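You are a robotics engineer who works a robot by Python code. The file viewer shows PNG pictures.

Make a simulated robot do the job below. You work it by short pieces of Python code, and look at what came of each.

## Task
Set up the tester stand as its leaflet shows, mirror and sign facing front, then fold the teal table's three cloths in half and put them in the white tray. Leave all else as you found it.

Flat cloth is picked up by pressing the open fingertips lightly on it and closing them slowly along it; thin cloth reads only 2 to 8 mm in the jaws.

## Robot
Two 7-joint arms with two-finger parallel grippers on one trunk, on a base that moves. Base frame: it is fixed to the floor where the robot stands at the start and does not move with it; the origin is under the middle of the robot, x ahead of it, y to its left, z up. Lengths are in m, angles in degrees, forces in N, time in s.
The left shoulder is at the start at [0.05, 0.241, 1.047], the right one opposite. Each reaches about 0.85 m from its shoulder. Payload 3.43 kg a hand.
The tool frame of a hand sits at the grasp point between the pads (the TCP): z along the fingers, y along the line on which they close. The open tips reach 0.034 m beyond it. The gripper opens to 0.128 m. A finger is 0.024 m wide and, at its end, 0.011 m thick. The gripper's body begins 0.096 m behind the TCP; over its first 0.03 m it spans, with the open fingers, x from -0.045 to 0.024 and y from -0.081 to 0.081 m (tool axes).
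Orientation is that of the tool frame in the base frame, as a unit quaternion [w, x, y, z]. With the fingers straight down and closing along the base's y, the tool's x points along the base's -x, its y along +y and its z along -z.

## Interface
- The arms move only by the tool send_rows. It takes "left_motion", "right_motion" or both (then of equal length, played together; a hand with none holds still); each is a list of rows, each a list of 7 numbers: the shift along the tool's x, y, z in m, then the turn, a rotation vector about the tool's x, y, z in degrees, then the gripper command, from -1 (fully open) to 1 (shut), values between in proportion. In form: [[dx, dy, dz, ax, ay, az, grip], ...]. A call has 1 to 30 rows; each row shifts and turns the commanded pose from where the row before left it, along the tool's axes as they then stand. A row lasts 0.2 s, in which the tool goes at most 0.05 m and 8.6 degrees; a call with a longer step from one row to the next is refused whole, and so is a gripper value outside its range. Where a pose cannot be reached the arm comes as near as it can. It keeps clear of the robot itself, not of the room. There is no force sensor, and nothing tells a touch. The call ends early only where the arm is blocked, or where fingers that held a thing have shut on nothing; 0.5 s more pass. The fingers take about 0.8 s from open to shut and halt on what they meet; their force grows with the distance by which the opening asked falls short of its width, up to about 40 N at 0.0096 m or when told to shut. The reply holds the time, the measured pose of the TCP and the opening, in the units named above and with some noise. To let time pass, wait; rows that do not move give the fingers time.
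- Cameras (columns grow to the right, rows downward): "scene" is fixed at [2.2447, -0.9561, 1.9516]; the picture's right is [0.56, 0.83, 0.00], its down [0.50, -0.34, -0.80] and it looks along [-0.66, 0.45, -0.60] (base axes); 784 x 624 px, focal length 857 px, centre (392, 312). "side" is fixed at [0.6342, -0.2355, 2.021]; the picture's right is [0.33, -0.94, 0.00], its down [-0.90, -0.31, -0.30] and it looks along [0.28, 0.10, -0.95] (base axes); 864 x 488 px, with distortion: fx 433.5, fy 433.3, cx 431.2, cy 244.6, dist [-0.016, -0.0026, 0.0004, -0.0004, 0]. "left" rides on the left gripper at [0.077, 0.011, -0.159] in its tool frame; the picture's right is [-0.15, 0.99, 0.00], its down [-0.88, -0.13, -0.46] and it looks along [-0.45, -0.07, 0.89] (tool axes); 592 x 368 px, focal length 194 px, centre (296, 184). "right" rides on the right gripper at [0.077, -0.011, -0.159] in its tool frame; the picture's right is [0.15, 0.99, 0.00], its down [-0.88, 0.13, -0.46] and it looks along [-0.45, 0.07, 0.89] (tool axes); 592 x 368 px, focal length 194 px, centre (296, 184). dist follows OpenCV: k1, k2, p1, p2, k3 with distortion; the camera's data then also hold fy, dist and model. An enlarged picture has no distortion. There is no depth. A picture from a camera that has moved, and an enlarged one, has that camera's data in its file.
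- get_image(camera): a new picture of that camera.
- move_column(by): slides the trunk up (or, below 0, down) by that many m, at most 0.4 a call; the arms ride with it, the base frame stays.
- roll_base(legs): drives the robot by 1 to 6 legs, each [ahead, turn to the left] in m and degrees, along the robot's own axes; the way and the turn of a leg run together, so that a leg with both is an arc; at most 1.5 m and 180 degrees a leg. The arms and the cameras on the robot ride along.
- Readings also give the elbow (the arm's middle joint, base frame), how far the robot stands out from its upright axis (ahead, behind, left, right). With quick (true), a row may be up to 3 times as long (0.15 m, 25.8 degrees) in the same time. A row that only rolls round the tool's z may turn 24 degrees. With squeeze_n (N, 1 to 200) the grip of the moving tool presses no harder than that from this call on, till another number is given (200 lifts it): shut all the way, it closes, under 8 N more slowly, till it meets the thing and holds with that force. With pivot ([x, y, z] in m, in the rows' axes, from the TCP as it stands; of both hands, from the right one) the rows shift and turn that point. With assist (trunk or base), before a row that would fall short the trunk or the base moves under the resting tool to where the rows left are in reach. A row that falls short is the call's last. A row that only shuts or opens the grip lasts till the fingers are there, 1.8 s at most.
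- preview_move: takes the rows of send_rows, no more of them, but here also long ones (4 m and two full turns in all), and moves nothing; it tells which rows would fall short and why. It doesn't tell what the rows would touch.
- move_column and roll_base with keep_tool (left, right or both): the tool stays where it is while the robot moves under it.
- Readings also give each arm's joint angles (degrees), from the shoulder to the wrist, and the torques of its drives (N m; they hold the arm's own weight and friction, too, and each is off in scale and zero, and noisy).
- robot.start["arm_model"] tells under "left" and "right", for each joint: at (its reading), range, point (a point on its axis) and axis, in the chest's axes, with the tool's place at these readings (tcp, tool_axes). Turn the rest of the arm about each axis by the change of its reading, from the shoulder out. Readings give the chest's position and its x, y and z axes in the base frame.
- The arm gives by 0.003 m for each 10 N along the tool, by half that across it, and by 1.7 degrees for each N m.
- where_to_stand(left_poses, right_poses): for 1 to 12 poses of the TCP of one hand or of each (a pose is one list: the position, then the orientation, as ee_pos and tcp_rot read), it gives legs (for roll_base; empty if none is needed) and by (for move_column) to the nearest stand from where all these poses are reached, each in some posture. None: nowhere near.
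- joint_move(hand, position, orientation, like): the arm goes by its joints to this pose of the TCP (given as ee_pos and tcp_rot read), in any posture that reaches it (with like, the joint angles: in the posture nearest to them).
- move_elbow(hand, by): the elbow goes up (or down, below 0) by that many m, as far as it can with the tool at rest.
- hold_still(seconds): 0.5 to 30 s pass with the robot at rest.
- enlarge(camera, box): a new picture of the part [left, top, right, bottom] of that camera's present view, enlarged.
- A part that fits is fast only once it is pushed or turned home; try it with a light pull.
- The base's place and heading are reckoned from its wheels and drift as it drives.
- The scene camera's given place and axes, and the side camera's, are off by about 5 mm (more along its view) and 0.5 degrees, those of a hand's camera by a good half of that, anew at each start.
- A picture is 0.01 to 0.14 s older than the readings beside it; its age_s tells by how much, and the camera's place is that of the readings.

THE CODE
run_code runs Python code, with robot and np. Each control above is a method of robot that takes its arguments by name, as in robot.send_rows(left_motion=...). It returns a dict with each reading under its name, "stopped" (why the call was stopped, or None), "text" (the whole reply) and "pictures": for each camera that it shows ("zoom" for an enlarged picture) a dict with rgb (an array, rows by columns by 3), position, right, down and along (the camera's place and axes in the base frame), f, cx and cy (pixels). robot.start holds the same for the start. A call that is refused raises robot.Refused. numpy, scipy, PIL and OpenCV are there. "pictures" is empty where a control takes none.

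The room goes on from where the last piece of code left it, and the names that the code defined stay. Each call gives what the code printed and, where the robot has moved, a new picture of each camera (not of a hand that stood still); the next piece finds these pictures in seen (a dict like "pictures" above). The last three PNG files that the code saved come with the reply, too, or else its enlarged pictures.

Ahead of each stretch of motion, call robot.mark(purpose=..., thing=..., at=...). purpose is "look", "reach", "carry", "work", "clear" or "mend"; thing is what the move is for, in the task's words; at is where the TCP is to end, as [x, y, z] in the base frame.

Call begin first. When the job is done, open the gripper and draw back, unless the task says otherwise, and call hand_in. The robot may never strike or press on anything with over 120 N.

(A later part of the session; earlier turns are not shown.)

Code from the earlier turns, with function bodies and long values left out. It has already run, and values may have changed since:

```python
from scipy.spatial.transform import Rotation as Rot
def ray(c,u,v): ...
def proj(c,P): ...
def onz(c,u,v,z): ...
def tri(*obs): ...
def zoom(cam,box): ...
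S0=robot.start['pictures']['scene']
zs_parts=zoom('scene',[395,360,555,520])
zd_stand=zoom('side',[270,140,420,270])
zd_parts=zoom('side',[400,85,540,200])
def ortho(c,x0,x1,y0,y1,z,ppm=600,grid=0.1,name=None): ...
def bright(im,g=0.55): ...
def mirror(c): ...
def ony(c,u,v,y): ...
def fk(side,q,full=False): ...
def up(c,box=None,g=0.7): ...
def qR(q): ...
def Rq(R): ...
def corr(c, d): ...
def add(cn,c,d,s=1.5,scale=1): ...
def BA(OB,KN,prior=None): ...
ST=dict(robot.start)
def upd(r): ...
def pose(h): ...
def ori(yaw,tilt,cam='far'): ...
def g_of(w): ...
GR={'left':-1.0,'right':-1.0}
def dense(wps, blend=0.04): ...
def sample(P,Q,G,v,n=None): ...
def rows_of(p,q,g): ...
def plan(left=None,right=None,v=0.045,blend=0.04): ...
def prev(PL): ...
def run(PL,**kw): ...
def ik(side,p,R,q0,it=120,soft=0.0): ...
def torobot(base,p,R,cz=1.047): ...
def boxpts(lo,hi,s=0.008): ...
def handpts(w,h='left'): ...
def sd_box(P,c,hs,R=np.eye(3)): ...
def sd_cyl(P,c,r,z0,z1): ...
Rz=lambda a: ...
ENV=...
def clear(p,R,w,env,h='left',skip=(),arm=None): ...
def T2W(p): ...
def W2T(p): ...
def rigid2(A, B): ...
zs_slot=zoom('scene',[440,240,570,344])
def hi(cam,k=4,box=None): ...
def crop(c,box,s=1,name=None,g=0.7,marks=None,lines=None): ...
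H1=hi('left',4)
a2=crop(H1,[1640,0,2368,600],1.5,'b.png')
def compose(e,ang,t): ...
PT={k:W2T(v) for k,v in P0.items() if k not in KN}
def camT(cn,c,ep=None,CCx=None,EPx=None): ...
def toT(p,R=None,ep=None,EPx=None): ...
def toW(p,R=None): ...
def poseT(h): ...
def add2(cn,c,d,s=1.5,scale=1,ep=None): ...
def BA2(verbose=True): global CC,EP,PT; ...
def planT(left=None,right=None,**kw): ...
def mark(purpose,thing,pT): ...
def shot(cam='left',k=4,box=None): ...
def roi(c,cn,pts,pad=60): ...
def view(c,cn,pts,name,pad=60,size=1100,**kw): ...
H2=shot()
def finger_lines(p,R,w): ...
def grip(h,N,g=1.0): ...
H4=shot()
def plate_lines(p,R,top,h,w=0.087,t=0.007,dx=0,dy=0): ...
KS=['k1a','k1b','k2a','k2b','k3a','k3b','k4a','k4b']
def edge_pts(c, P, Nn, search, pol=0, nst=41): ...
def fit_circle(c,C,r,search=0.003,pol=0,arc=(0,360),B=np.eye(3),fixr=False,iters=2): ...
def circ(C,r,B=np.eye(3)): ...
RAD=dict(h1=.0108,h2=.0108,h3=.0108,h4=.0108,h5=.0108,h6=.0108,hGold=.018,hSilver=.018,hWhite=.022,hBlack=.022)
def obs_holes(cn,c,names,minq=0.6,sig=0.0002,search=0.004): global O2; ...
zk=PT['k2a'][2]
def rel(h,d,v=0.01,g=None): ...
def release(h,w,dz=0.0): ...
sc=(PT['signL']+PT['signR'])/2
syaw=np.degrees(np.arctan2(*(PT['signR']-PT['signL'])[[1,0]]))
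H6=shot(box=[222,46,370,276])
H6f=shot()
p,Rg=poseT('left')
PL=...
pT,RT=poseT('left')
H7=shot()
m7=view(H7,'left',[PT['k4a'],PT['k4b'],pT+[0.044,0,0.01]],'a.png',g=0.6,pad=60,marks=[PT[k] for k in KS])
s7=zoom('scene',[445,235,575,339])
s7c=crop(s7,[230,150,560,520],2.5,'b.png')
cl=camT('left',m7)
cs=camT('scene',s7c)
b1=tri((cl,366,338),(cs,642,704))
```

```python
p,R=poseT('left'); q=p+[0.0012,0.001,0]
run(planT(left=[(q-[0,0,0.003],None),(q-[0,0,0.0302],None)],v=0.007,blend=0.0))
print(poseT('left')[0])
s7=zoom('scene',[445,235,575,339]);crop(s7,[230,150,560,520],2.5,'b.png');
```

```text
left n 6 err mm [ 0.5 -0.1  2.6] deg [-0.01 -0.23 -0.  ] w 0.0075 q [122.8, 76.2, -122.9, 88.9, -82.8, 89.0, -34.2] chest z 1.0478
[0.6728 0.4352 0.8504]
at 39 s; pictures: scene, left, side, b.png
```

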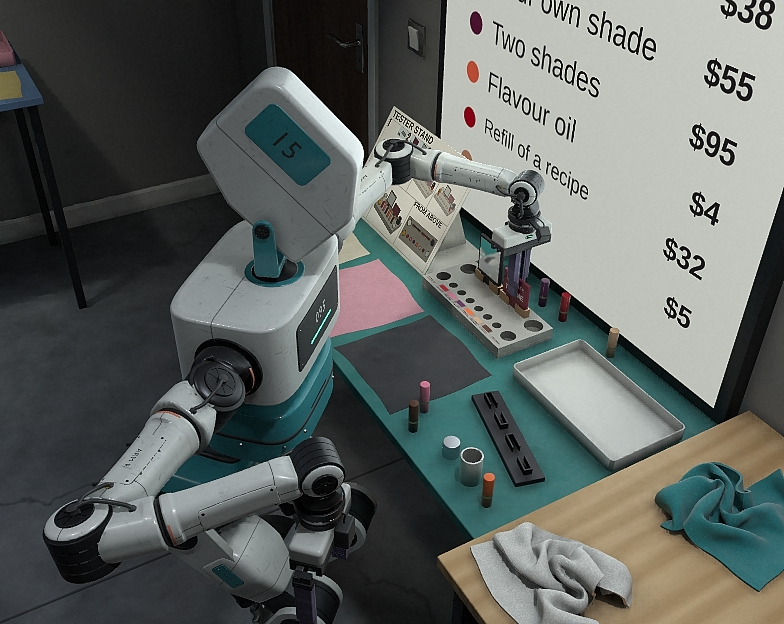

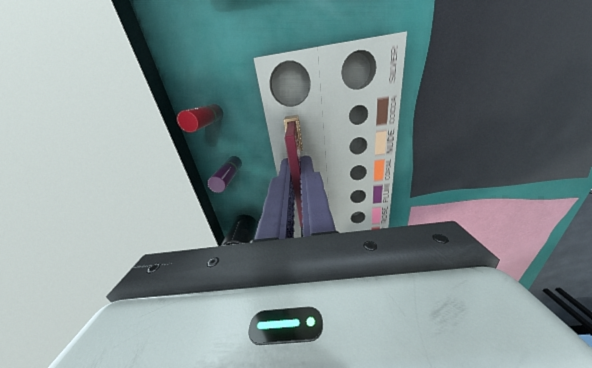

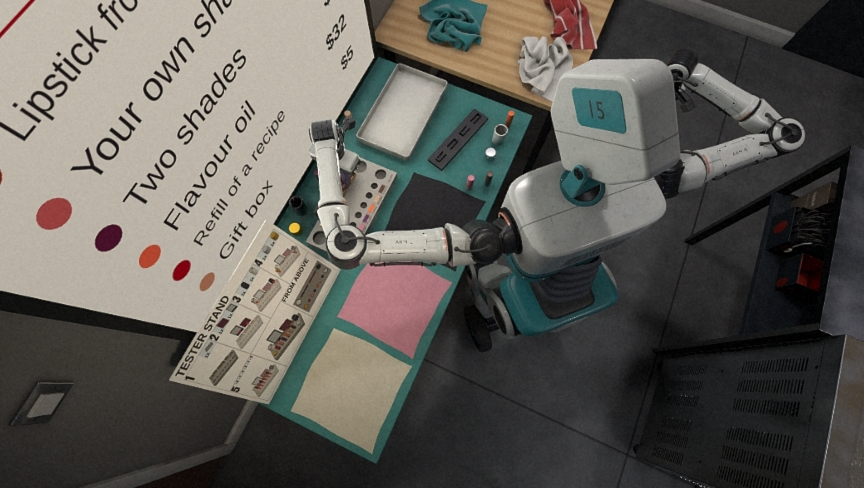

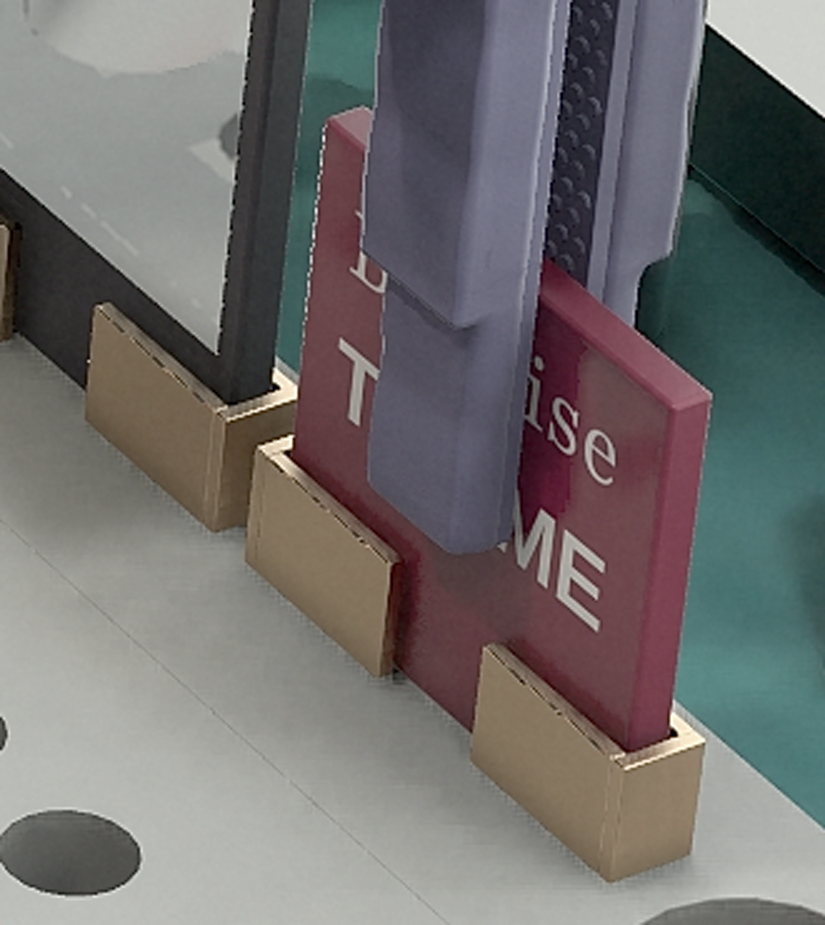

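```python
obs_holes('left',H7,['hSilver','hBlack','h2','h3','h4','h5','h6'],sig=0.0004)
R0s=dict(white=.0205,black=.0205,silver=.016,gold=.016,rose=.0095,cocoa=.0095,coral=.0095,plum=.0095,cherry=.0095,nude=.0095)
for nm,cn,c,ks in [('H1','left',H1,['white','silver','coral','cherry','nude']),('H2','left',H2,['white','silver','coral','cocoa']),('H4','left',H4,['plum','black','gold']),('H6','left',H6f,['silver','rose','cocoa','nude']),('H7','left',H7,['cherry','plum']),('side','side',zd_parts,['white','silver','coral','cocoa','rose']),('side','side',zd_stand,['black','gold','plum','cherry']),('scene','scene',zs_parts,['white','silver','coral','cocoa','rose']),('scene','scene',zs_slot,['black','gold','plum'])]:
    cT=camT(cn,c)
    for k in ks:
        f=fit_circle(cT,PT[k],R0s[k],0.002)
        if f: print(nm,k,PT[k],((f[0]-PT[k])[:2]*1000).round(1),'r %.2f q %.2f'%(f[1]*1000,f[2]))
# hole depth: floor circle seen in H1
cT=camT('left',a2)
for k,uv in(('hBlack',(520,540)),('hSilver',(351,390)),('h6',(482,225))):
    o,d=ray(cT,*uv); zs=np.linspace(0.74,0.775,351); Pq=o+d*((zs-o[2])/d[2])[:,None]; rr=np.linalg.norm(Pq[:,:2]-PT[k][:2],axis=1)
    out=(Pq[:,:2]-PT[k][:2])@d[:2]>0; i=np.argmin(np.abs(rr-RAD[k])+(~out)); print(k,'floor z',zs[i])
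print('table',PT['c1'][2])
```

```text
left hSilver [-0.14 -0.11] r 17.78 q 1.00
left hBlack [-0.13 -0.17] r 21.85 q 1.00
left h2 [-0.16 -0.18] r 10.83 q 1.00
left h3 [-0.09 -0.16] r 10.82 q 1.00
left h4 [-0.05 -0.14] r 10.83 q 1.00
left h5 [ 0.02 -0.13] r 10.83 q 1.00
left h6 [-0.   -0.14] r 10.84 q 1.00
H1 white [1.0423 0.071  0.8057] [0.2 0.2] r 21.03 q 1.00
H1 silver [0.9708 0.0738 0.7772] [ 0.8 -0.1] r 15.53 q 0.76
H1 coral [1.107  0.0637 0.8155] [0.2 0.2] r 9.78 q 0.96
H1 cherry [0.7333 0.5327 0.8155] [ 0.2 -0.2] r 9.75 q 0.82
H1 nude [0.8886 0.5421 0.8155] [-0.2 -0.5] r 9.79 q 0.92
H2 white [1.0423 0.071  0.8057] [-0.6  0.2] r 21.06 q 0.98
H2 silver [0.9708 0.0738 0.7772] [-0.   0.4] r 16.07 q 0.80
H2 coral [1.107  0.0637 0.8155] [-0.2  0.1] r 9.81 q 0.81
H2 cocoa [0.8789 0.0439 0.8155] [-0.1  0.1] r 9.78 q 0.91
H4 plum [0.6637 0.527  0.8155] [-0.1  0.4] r 9.66 q 0.96
H4 black [0.5535 0.5416 0.8059] [0.4 0.7] r 19.55 q 0.41
H4 gold [0.4842 0.5166 0.7774] [0.5 0.4] r 16.20 q 0.83
H6 silver [0.9708 0.0738 0.7772] [-0.4  0.5] r 16.05 q 0.66
H6 rose [0.8427 0.0914 0.8155] [-0.7  0. ] r 9.89 q 0.89
H6 cocoa [0.8789 0.0439 0.8155] [0.  0.2] r 9.84 q 0.73
H6 nude [0.8886 0.5421 0.8155] [-0.5 -1.4] r 10.05 q 0.82
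H7 cherry [0.7333 0.5327 0.8155] [0.1 0. ] r 9.71 q 0.89
H7 plum [0.6637 0.527  0.8155] [0.2 0.3] r 9.71 q 0.92
side white [1.0423 0.071  0.8057] [ 0.3 -0.3] r 21.08 q 0.97
side silver [0.9708 0.0738 0.7772] [ 0.7 -0.4] r 15.58 q 0.80
side coral [1.107  0.0637 0.8155] [ 0.4 -0.4] r 9.72 q 1.00
side cocoa [0.8789 0.0439 0.8155] [ 0.7 -0.2] r 9.46 q 0.72
side rose [0.8427 0.0914 0.8155] [-0.6 -0.1] r 9.62 q 0.98
side black [0.5535 0.5416 0.8059] [0.1 0.6] r 19.49 q 0.51
side gold [0.4842 0.5166 0.7774] [-0.1  0.5] r 16.18 q 0.88
side plum [0.6637 0.527  0.8155] [-0.2  0.6] r 9.90 q 0.91
side cherry [0.7333 0.5327 0.8155] [-0.1  0.4] r 9.98 q 0.92
scene white [1.0423 0.071  0.8057] [0.2 0.3] r 21.06 q 1.00
scene silver [0.9708 0.0738 0.7772] [0.9 0.2] r 16.10 q 0.80
scene coral [1.107  0.0637 0.8155] [0.7 0. ] r 9.76 q 0.99
scene cocoa [0.8789 0.0439 0.8155] [ 0.4 -0.1] r 9.70 q 0.79
scene rose [0.8427 0.0914 0.8155] [-0.3 -0.1] r 9.77 q 0.96
scene black [0.5535 0.5416 0.8059] [-1.1 -0.7] r 21.04 q 0.84
scene gold [0.4842 0.5166 0.7774] [ 1.  -0.1] r 16.50 q 0.78
scene plum [0.6637 0.527  0.8155] [0.4 0.2] r 9.95 q 0.77
hBlack floor z 0.7553
hSilver floor z 0.756
h6 floor z 0.7557
table 0.744832497260029
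at 39 s; pictures: none, as the robot has not moved
```

```python
PART={'white':([1.0423,0.0712,0.8057],.02105),'black':([0.5530,0.5413,0.8057],.02105),'silver':([0.9710,0.0740,0.7775],.0165),'gold':([0.4847,0.5169,0.7775],.0165),
'rose':([0.8422,0.0914,0.8155],.0098),'cocoa':([0.8790,0.0440,0.8155],.0098),'coral':([1.1072,0.0638,0.8155],.0098),'plum':([0.6638,0.5273,0.8155],.0098),'cherry':([0.7334,0.5327,0.8155],.0098),'nude':([0.8884,0.5417,0.8155],.0098)}
PART={k:(np.array(v[0]),v[1]) for k,v in PART.items()}
ZT=0.7437; ZS=0.7756; ZF=0.7557
def tcp_for(top,R,overlap):
    # fingertip centre lies 'overlap' under the part's top; middle of the overlap on the part's axis
    z=R[:,2]; c=-z[2]; mid=np.array(top)-[0,0,overlap/2]
    return mid+z*(overlap/2/c-0.034)
E=dict(ENV); E['mirror']=('b',[0.5683,0.4355,0.836],[0.044,0.005,0.060],np.eye(3));E['sign']=('b',[0.672,0.4355,0.818],[0.044,0.005,0.043],np.eye(3))
E['rack']=('b',[0.988,0.19,0.757],[0.125,0.027,0.014],Rz(-15))
for k,(p,r) in PART.items(): E[k]=('c',p[:2].copy(),r,ZT,p[2])
def check(PL,h='left',skip=(),held=None,n=4):
    p,q,g=PL[h]; q0=np.array(ST[h+'_joint angles']); out={}
    cp=np.array(ST['chest position']);Rc=np.array(ST['chest axes']).T
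    if abs(Rc[1,0]-np.sin(np.radians(ST['robot x, y, heading'][2])))>0.05: Rc=Rc.T
    worst=99
    for i in range(len(p)):
        qq,e,m,pts=ik(h,Rc.T@(p[i]-cp),Rc.T@q[i].as_matrix(),q0); q0=qq; worst=min(worst,m)
        arm=np.array([toT(Rc@x+cp) for x in pts]); pT,RT=toT(p[i],q[i].as_matrix()); w=max((1-g[i])/2*0.128,ST[h+'_gripper_width'] if g[i]>0.9 else 0)
        for d,k,part in clear(pT,RT,w,E,h,skip,arm):
            if k not in out or d<out[k][0]: out[k]=(d,part,i)
        if held is not None:
            loc,r,hh=held; ax=RT@loc[1]; cs=pT+RT@loc[0]-np.linspace(0,hh,8)[:,None]*ax; a=np.linspace(0,6.283,12,endpoint=False)
            Pq=(cs[:,None,:]+r*np.stack([np.cos(a),np.sin(a),0*a],1)[None]).reshape(-1,3)
            for k,e in E.items():
                if k in skip: continue
                d=round(float((sd_box(Pq,np.array(e[1]),np.array(e[2]),e[3]) if e[0]=='b' else sd_cyl(Pq,*e[1:])).min()),3)
                if 'H:'+k not in out or d<out['H:'+k][0]: out['H:'+k]=(d,'held',i)
    print('clear',sorted([(v[0],k,v[1],v[2]) for k,v in out.items()])[:n+(2 if held else 0)],'joint margin %.0f'%worst,'rows',len(p)-1,'q',q0.round(0))
mark('clear','sign',[0.672,0.436,0.92])
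release('left',0.03,0.002)
Rw=ori(180,10,'near'); g=tcp_for(PART['white'][0],Rw,0.027); print(g)
p=poseT('left')[0]
mark('reach','white cup',g)
PL=planT(left=[([p[0],p[1],0.935],ori(0,0)),([0.76,0.36,0.935],None),(g+[0,0,0.10],Rw,0.068),(g,Rw)],v=0.04,blend=0.03)
check(PL); print(prev(PL))
```

```text
released 0.0296 [0.6728 0.4352 0.8503]
[1.0458 0.0712 0.8122]
clear [(0.01, 'sign', 'fin', 0), (0.013, 'white', 'fin', 18), (0.028, 'rack', 'fin', 19), (0.041, 'stand', 'fin', 0)] joint margin 15 rows 19 q [ 107.   -1. -114.   76.  -62.   81.   23.]
every row is in reach
at 40 s; pictures: scene, left, side
```

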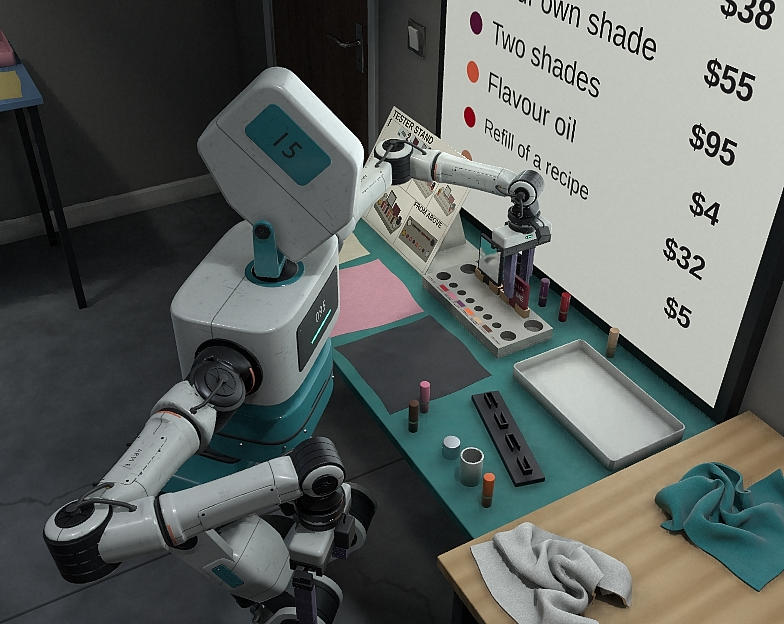

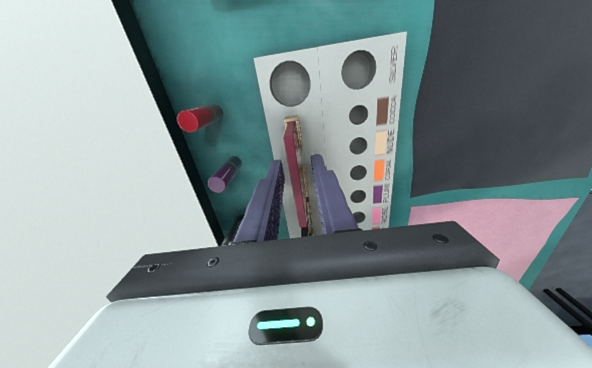

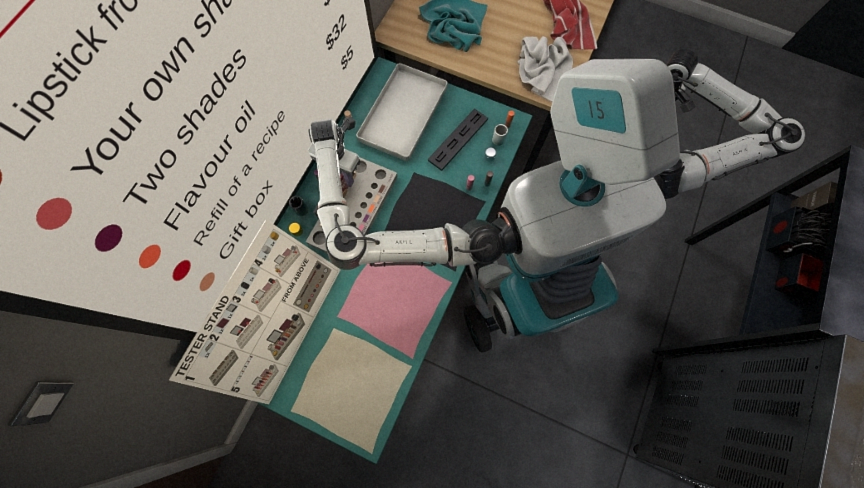

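```python
run(PL)
grip('left',15)
HELD={}
def inhand(k,name='a.png',search=0.002):
    top,r=PART[k]; pT,RT=poseT('left'); c=shot(box=[222,46,370,230]); cT=camT('left',c)
    # self-centred along the closing line
    g0=top-RT[:,1]*((top-pT)@RT[:,1]); g0[2]=top[2]
    f=fit_circle(cT,g0,r,search); print('in hand fit',((f[0]-top)*1000).round(2),'r %.2f q %.2f'%(f[1]*1000,f[2]),'tool',(RT.T@(f[0]-pT)*1000).round(2))
    HELD[k]=(RT.T@(f[0]-pT),RT.T@np.array([0,0,1.]))
    view(c,'left',circ(top,r+0.012),name,lines=[circ(f[0],f[1]),circ(f[0]*[1,1,0]+[0,0,ZT],r)],size=800); return c
Hc=inhand('white')
```

```text
left n 19 err mm [ 0.2 -0.5 -0.1] deg [-0.26 -0.01  0.17] w 0.0676 q [106.9, -1.1, -114.0, 75.5, -62.0, 81.0, 23.4] chest z 1.0475
grip left 0.0409 t 47.4
in hand fit [-2.06 -1.35  0.  ] r 19.83 q 0.58 tool [-4.11  0.49  7.76]
at 47 s; pictures: scene, left, side, a.png
```

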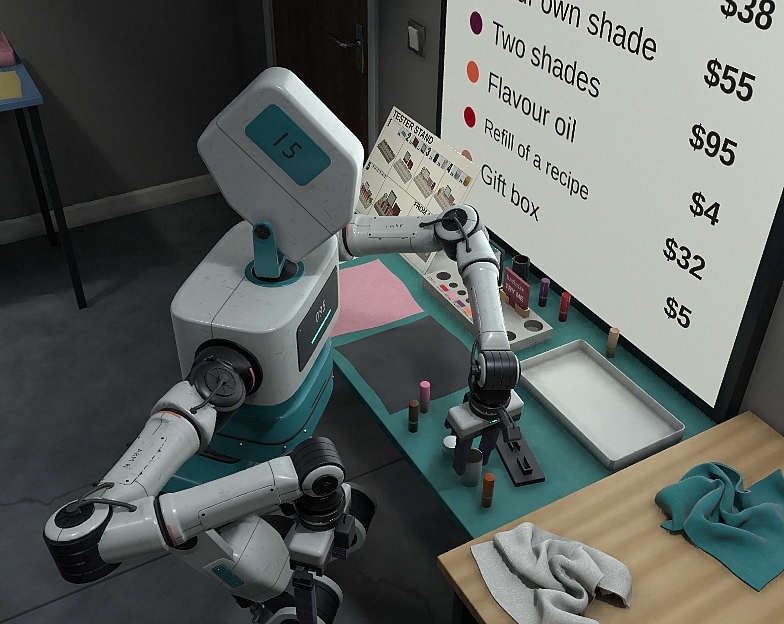

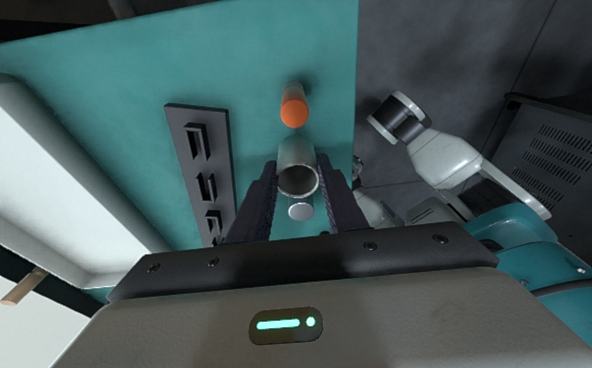

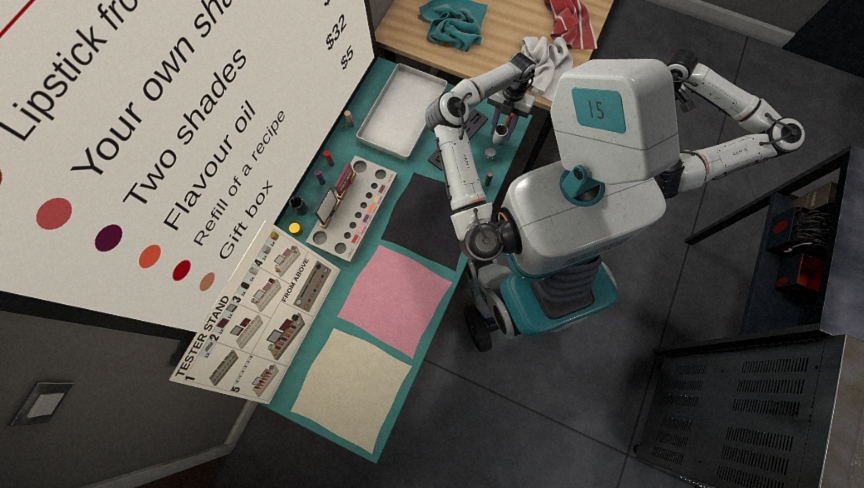

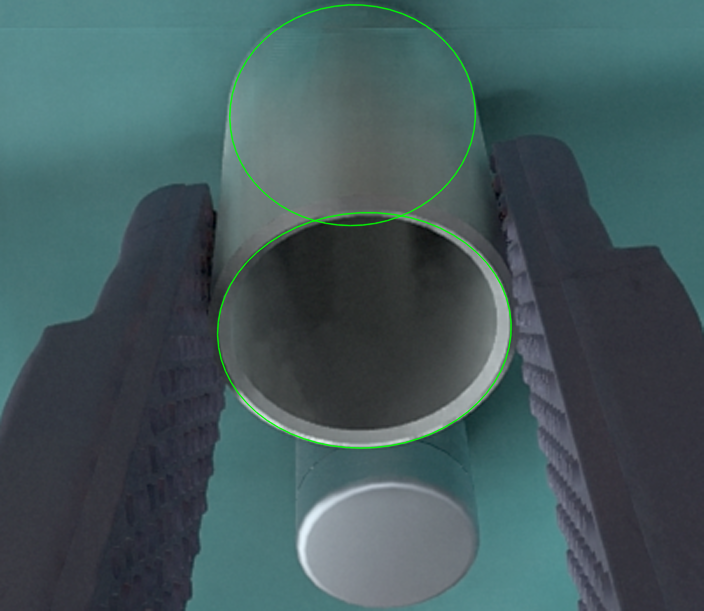

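```python
top,r=PART['white']; pT,RT=poseT('left'); cT=camT('left',Hc)
g0=top-RT[:,1]*((top-pT)@RT[:,1]); g0[2]=top[2]
f0=fit_circle(camT('left',H2),top,0.0185,0.0012,pol=1);print('inner r before',f0)
f=fit_circle(cT,g0,f0[1],0.0012,pol=1); print(((f[0]-top)*1000).round(2),f[1:], (RT.T@(f[0]-pT)*1000).round(2))
f2=fit_circle(cT,PART['coral'][0],0.0098,0.002); print('coral',((f2[0]-PART['coral'][0])*1000).round(2),f2[1:])
HELD['white']=(RT.T@(f[0]-pT),RT.T@np.array([0,0,1.]))
view(Hc,'left',circ(top,r+0.012),'a.png',lines=[circ(f[0],f[1]),circ(f[0],r),circ(f[0]*[1,1,0]+[0,0,ZT],r)],size=800,pad=100);
```

```text
inner r before (array([1.0418, 0.0712, 0.8057]), np.float64(0.017869392797508786), 1.0)
[-0.63 -1.46  0.  ] (np.float64(0.017908609687196597), 0.7888888888888889) [-2.71  0.6   7.51]
coral [-0.26 -0.21  0.  ] (np.float64(0.009830379040138084), 0.7333333333333333)
at 47 s; pictures: a.png
```

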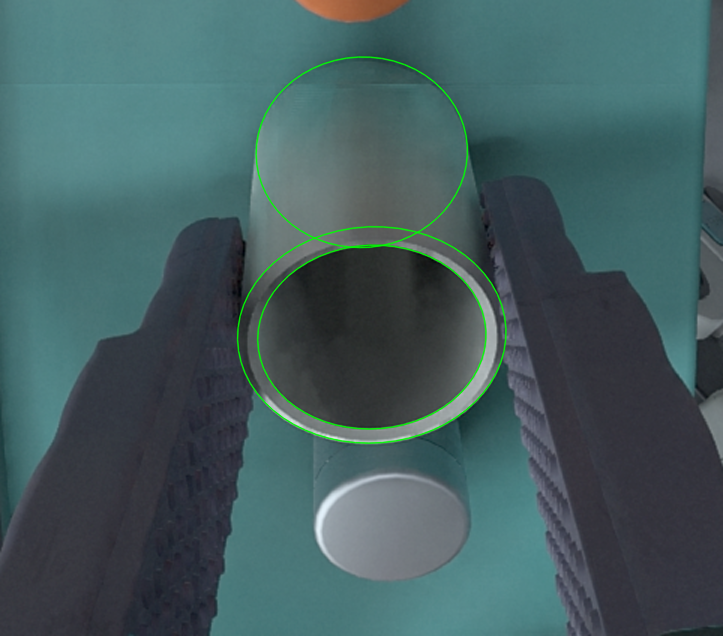

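```python
HT={'white':0.062,'black':0.062,'silver':0.0338,'gold':0.0338}; HT.update({k:0.0718 for k in('rose','cocoa','coral','plum','cherry','nude')})
def upright(k,R):
    # smallest turn of R that sets the held part's axis upright
    a=R@HELD[k][1]; ax=np.cross(a,[0,0,1.]); return Rot.from_rotvec(ax).as_matrix()@R
def tcp_put(k,R,xy,zb):
    return np.array([xy[0],xy[1],zb])-R@(HELD[k][0]-HELD[k][1]*HT[k])
def flat_axis(k):
    a=HELD[k][1].copy();a[1]=0;HELD[k]=(HELD[k][0],a/np.linalg.norm(a))
flat_axis('white')
Rp=upright('white',Rw); hole=PT['hWhite']
pre=tcp_put('white',Rp,hole,ZS+0.005); print(pre)
p=poseT('left')[0]
mark('carry','white cup',tcp_put('white',Rp,hole,ZF))
PL=planT(left=[(p+[0,0,0.10],None),([0.80,0.25,0.915],Rp),([0.53,0.35,0.895],Rp),(pre+[0,0,0.035],Rp),(pre,Rp)],v=0.04,blend=0.025)
check(PL,skip=('white',),held=(HELD['white'],0.021,0.062),n=5); print(prev(PL))
```

```text
[0.4931 0.4326 0.8495]
clear [(0.006, 'H:stand', 'held', 22), (0.009, 'mirror', 'fin', 20), (0.011, 'H:mirror', 'held', 20), (0.032, 'leaf', 'body', 21), (0.033, 'H:silver', 'held', 0), (0.035, 'H:coral', 'held', 0), (0.039, 'stand', 'fin', 22)] joint margin 0 rows 22 q [ 156.  100. -140.   91. -108.  112.  -54.]
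every row is in reach
at 47 s; pictures: scene, side
```

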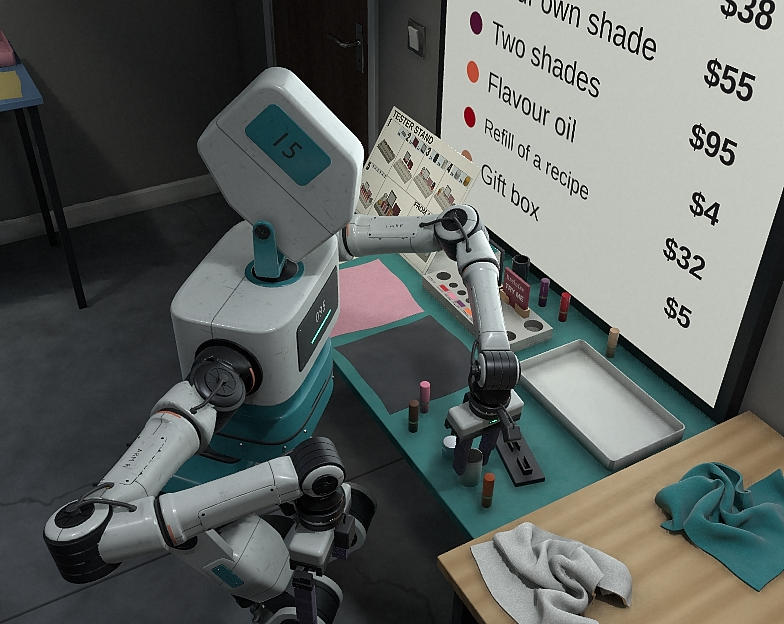

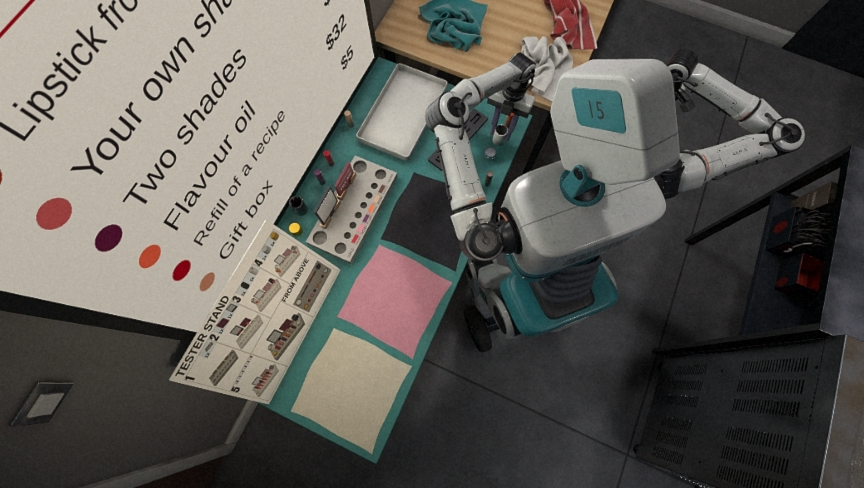

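```python
r=upd(robot.move_column(by=0.08)); print(poseT('left')[0],ST['chest position'],ST['robot x, y, heading'],ST['left_gripper_width'])
PL=planT(left=[([0.93,0.15,0.915],Rp),([0.72,0.28,0.90],Rp),([0.492,0.345,0.875],Rp),(pre+[-0.003,0,0.02],Rp),(pre,Rp)],v=0.04,blend=0.03)
check(PL,skip=('white',),held=(HELD['white'],0.021,0.062),n=6); print(prev(PL))
```

```text
[1.0456 0.0707 0.8915] [1.0742, -0.4593, 1.1278] [1.0737, -0.457, 40.5] 0.0409
clear [(0.006, 'H:stand', 'held', 20), (0.014, 'H:mirror', 'held', 20), (0.016, 'mirror', 'fin', 20), (0.03, 'leaf', 'body', 19), (0.032, 'H:leaf', 'held', 18), (0.036, 'H:coral', 'held', 0), (0.039, 'stand', 'fin', 20), (0.048, 'H:gold', 'held', 20)] joint margin 3 rows 20 q [ 145.  101. -144.   90. -107.   98.  -52.]
every row is in reach
at 49 s; pictures: scene, right, left, side
```

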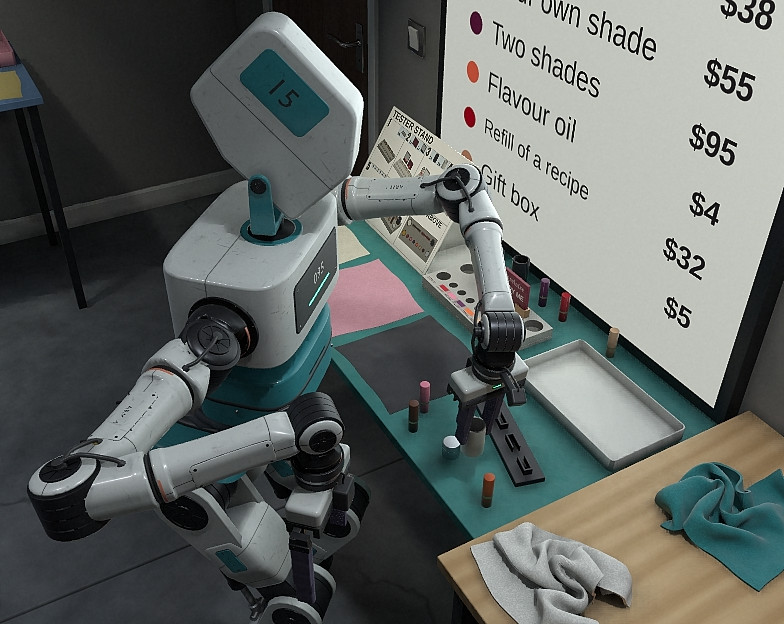

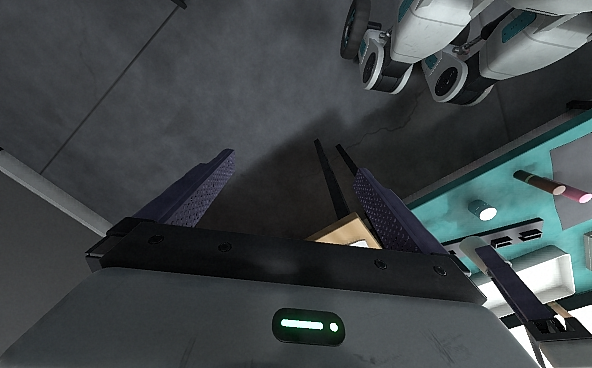

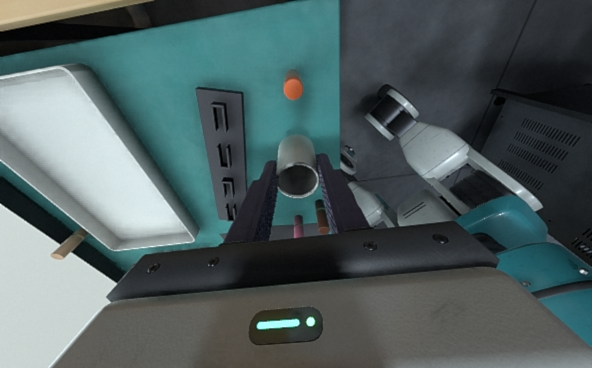

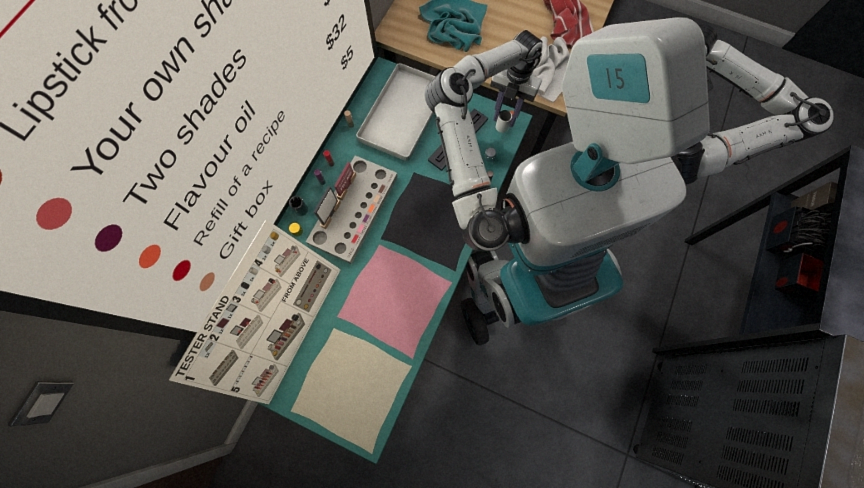

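```python
run(PL)
def prealign(k,hole,fid,rin=None,name='a.png',sbox=None,pol=0):
    pT,RT=poseT('left'); c=shot(box=[148,0,444,276]); cT=camT('left',c); offs=[]
    for h in fid:
        f=fit_circle(cT,PT[h],RAD[h],0.003,pol=1)
        if f and f[2]>0.75 and abs(f[1]-RAD[h])<0.0003: offs.append((f[0]-PT[h])[:2]); print(' fid',h,(offs[-1]*1000).round(2),'q %.2f'%f[2])
    off=np.r_[np.mean(offs,0),0] if offs else np.zeros(3)
    top=pT+RT@HELD[k][0]; ax=RT@HELD[k][1]; r=PART[k][1]
    f=fit_circle(cT,top,rin or r,0.0012,pol=pol); print(' held top moved',((f[0]-top)*1000).round(2),'r %.2f q %.2f'%(f[1]*1000,f[2]))
    bot=top-ax*HT[k]; d=PT[hole]+off-bot; print(' bottom',bot,'to hole mm',(d*1000).round(2),'axis',np.degrees(ax[:2]).round(2))
    view(c,'left',np.vstack([circ(top,r+0.01),circ(PT[hole],r+0.012)]),name,lines=[circ(bot,r),circ(PT[hole]+off,RAD[hole])],size=900,pad=50,g=0.6)
    u,v=proj(camT('scene',S0),PT[hole]+[0,0,0.02]); s=zoom('scene',[u-65,v-52,u+65,v+52]); s['ep']=0
    crop(camT('scene',s),[262,160,522,440],3,'b.png',lines=[circ(bot,r)[np.r_[35:60,0:6]]])
    return d,c,s
d,Hp,sp=prealign('white','hWhite',['hGold','h1','h2','h3','h4'],rin=0.0179,pol=1)
```

```text
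left n 20 err mm [ 0.9  1.3 -0.4] deg [ 0.05  0.12 -0.21] w 0.0409 q [114.9, 96.3, -120.3, 90.1, -100.7, 91.2, -50.2] chest z 1.1273
 fid hGold [0.04 0.08] q 1.00
 fid h1 [0.06 0.07] q 1.00
 fid h2 [0.04 0.07] q 1.00
 fid h3 [0.03 0.06] q 0.79
 held top moved [-0.05 -0.05  0.  ] r 17.95 q 0.80
 bottom [0.4898 0.4334 0.7802] to hole mm [-0.63 -1.37 -4.7 ] axis [ 0.12 -0.04]
at 53 s; pictures: scene, left, side, a.png, b.png
```

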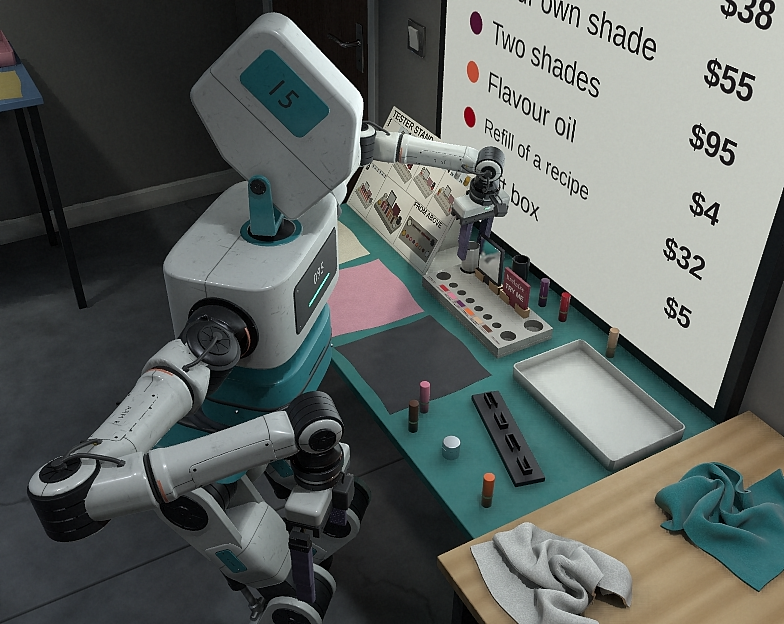

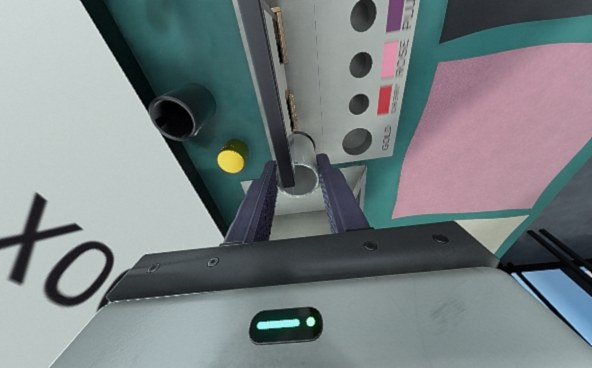

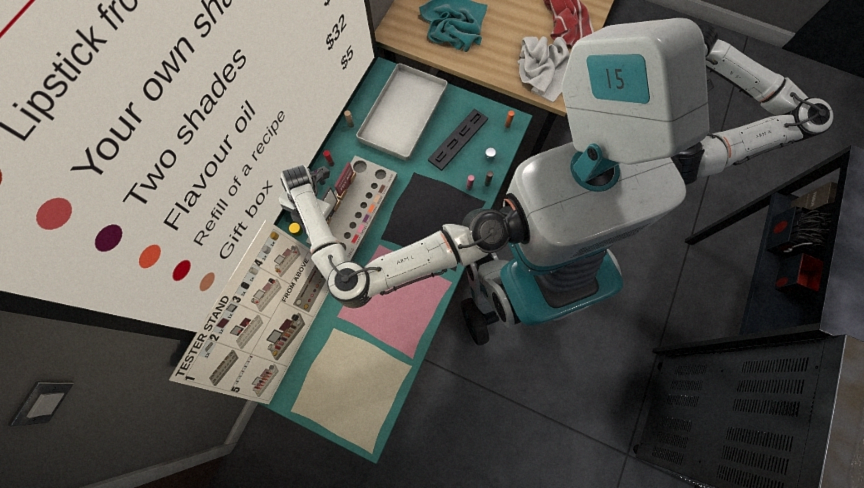

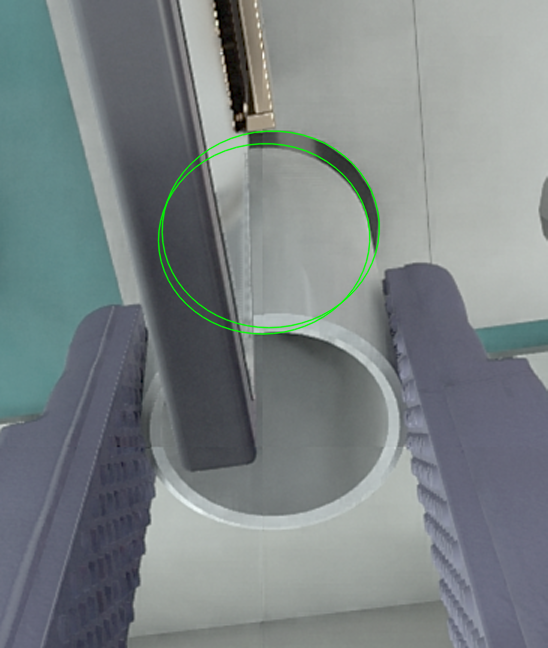

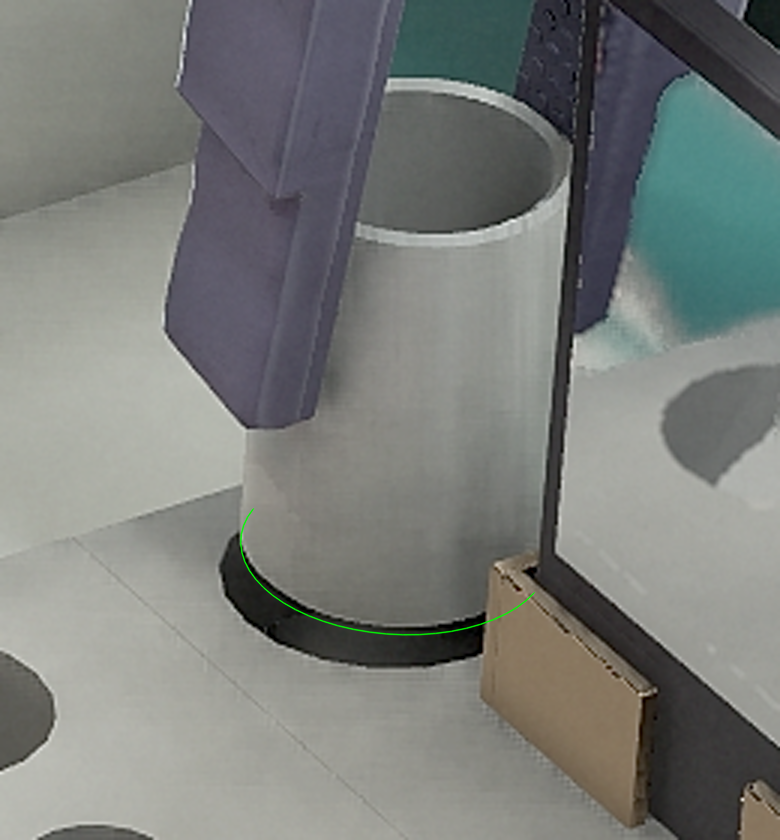

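```python
def insert(k,d,depth_extra=0.001,tol=0.0005,zfloor=ZF):
    p0,R=poseT('left'); tgt=p0+[d[0],d[1],0]; gap=-d[2]
    run(planT(left=[(tgt-[0,0,gap-0.0018],None)],v=0.004,blend=0))
    p,R2=poseT('left'); lb=HELD[k][0]-HELD[k][1]*HT[k]
    want=p0+R@lb+[d[0],d[1],0]; e=want-(p+R2@lb); e[2]=0; print(' residual',(e*1000).round(2))
    zb=(p+R2@lb)[2]; down=zb-zfloor+depth_extra
    run(planT(left=[(p+e-[0,0,0.001],None),(p+e-[0,0,down],None)],v=0.006,blend=0))
    p,R2=poseT('left'); print(' bottom now',p+R2@lb,'floor',zfloor)
def look_scene(P,name='b.png',box=[232,130,552,470],s=2.5,**kw):
    u,v=proj(camT('scene',S0),P); c=zoom('scene',[u-65,v-52,u+65,v+52]); c['ep']=0; crop(camT('scene',c),box,s,name,**kw); return c
insert('white',d); look_scene(PT['hWhite']+[0,0,0.02],lines=[circ([*PT['hWhite'][:2],ZF+0.062],0.021)]);
```

```text
left n 3 err mm [0.2 0.2 0.3] deg [ 0.01 -0.    0.11] w 0.0409 q [114.6, 96.5, -120.4, 90.4, -100.8, 90.8, -50.0] chest z 1.1272
 residual [-0.21 -0.24  0.  ]
left n 6 err mm [ 0.1 -0.1  0.9] deg [-0.11  0.    0.01] w 0.0409 q [112.1, 95.7, -122.5, 89.5, -100.0, 86.2, -49.4] chest z 1.1273
 bottom now [0.4893 0.4318 0.7556] floor 0.7557
at 57 s; pictures: scene, left, side, b.png
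```

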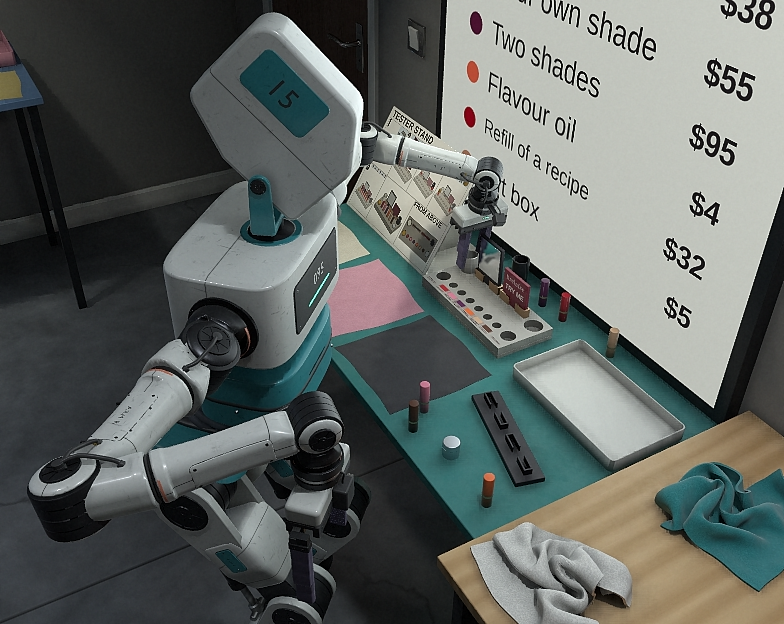

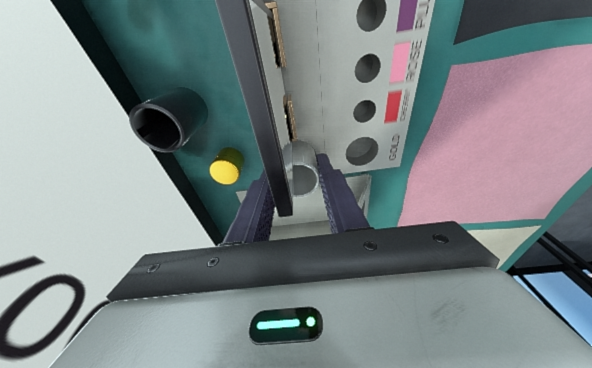

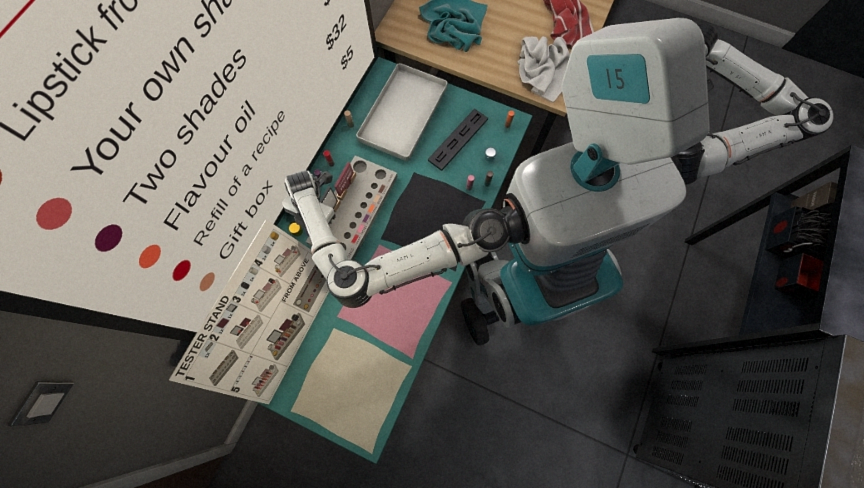

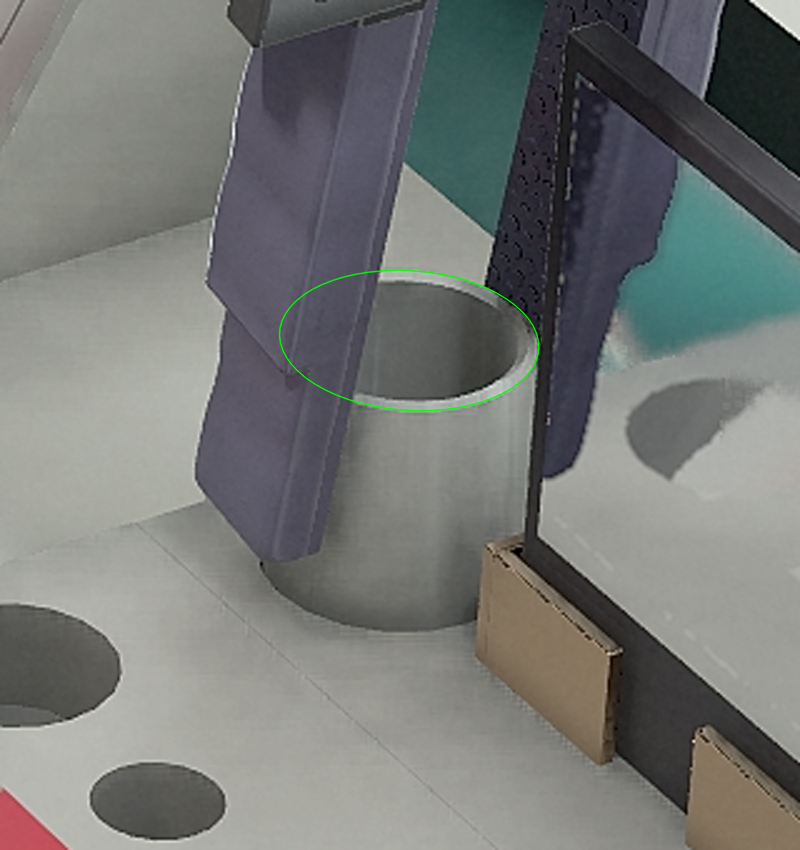

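```python
Hq=shot(box=[0,0,444,276]); cT=camT('left',Hq)
for k,r_,pol in(('black',0.02105,0),('black',0.0179,1),('gold',0.0165,0)):
    f=fit_circle(cT,PART[k][0],r_,0.0015,pol=pol); print(k,((f[0]-PART[k][0])*1000).round(2),f[1:])
view(Hq,'left',np.vstack([circ(PART['black'][0],0.03),circ(PART['gold'][0],0.03)]),'a.png',lines=[circ(PART['black'][0],0.02105),circ(PART['gold'][0],0.0165),circ([*PART['gold'][0][:2],ZT],0.0165),circ([*PART['black'][0][:2],ZT],0.021)],g=0.5,pad=100)
def seated(k,hole): E[k]=('c',PT[hole][:2].copy(),PART[k][1],ZF,ZF+HT[k])
seated('white','hWhite')
mark('clear','white cup',[0.50,0.432,0.95])
release('left',0.06)
Rb=ori(90,15,'near'); g=tcp_for(PART['black'][0],Rb,0.027); print(g)
p=poseT('left')[0]
mark('reach','black cup',g)
PL=planT(left=[(p+[0.005,0,0.135],None),(g+[0,-0.012,0.145],Rb,0.064),(g+[0,0,0.05],Rb),(g,Rb)],v=0.04,blend=0.02)
check(PL,n=6); print(prev(PL))
```

```text
black [-0.8  -0.27  0.  ] (np.float64(0.02098333152746372), 0.8222222222222223)
black [-0.83 -0.25  0.  ] (np.float64(0.01779166842663562), 0.7222222222222222)
gold [0.15 0.08 0.  ] (np.float64(0.016144769645274653), 0.7555555555555555)
released 0.0597 [0.4937 0.4325 0.8234]
[0.553  0.5361 0.8115]
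clear [(0.008, 'white', 'fin', 0), (0.011, 'black', 'fin', 20), (0.013, 'gold', 'fin', 21), (0.013, 'stand', 'fin', 0), (0.017, 'mirror', 'body', 0), (0.025, 'wall', 'fin', 20)] joint margin 5 rows 21 q [ 105.   85. -124.   76.  -94.   60. -141.]
every row is in reach
at 57 s; pictures: scene, left, side, a.png
```

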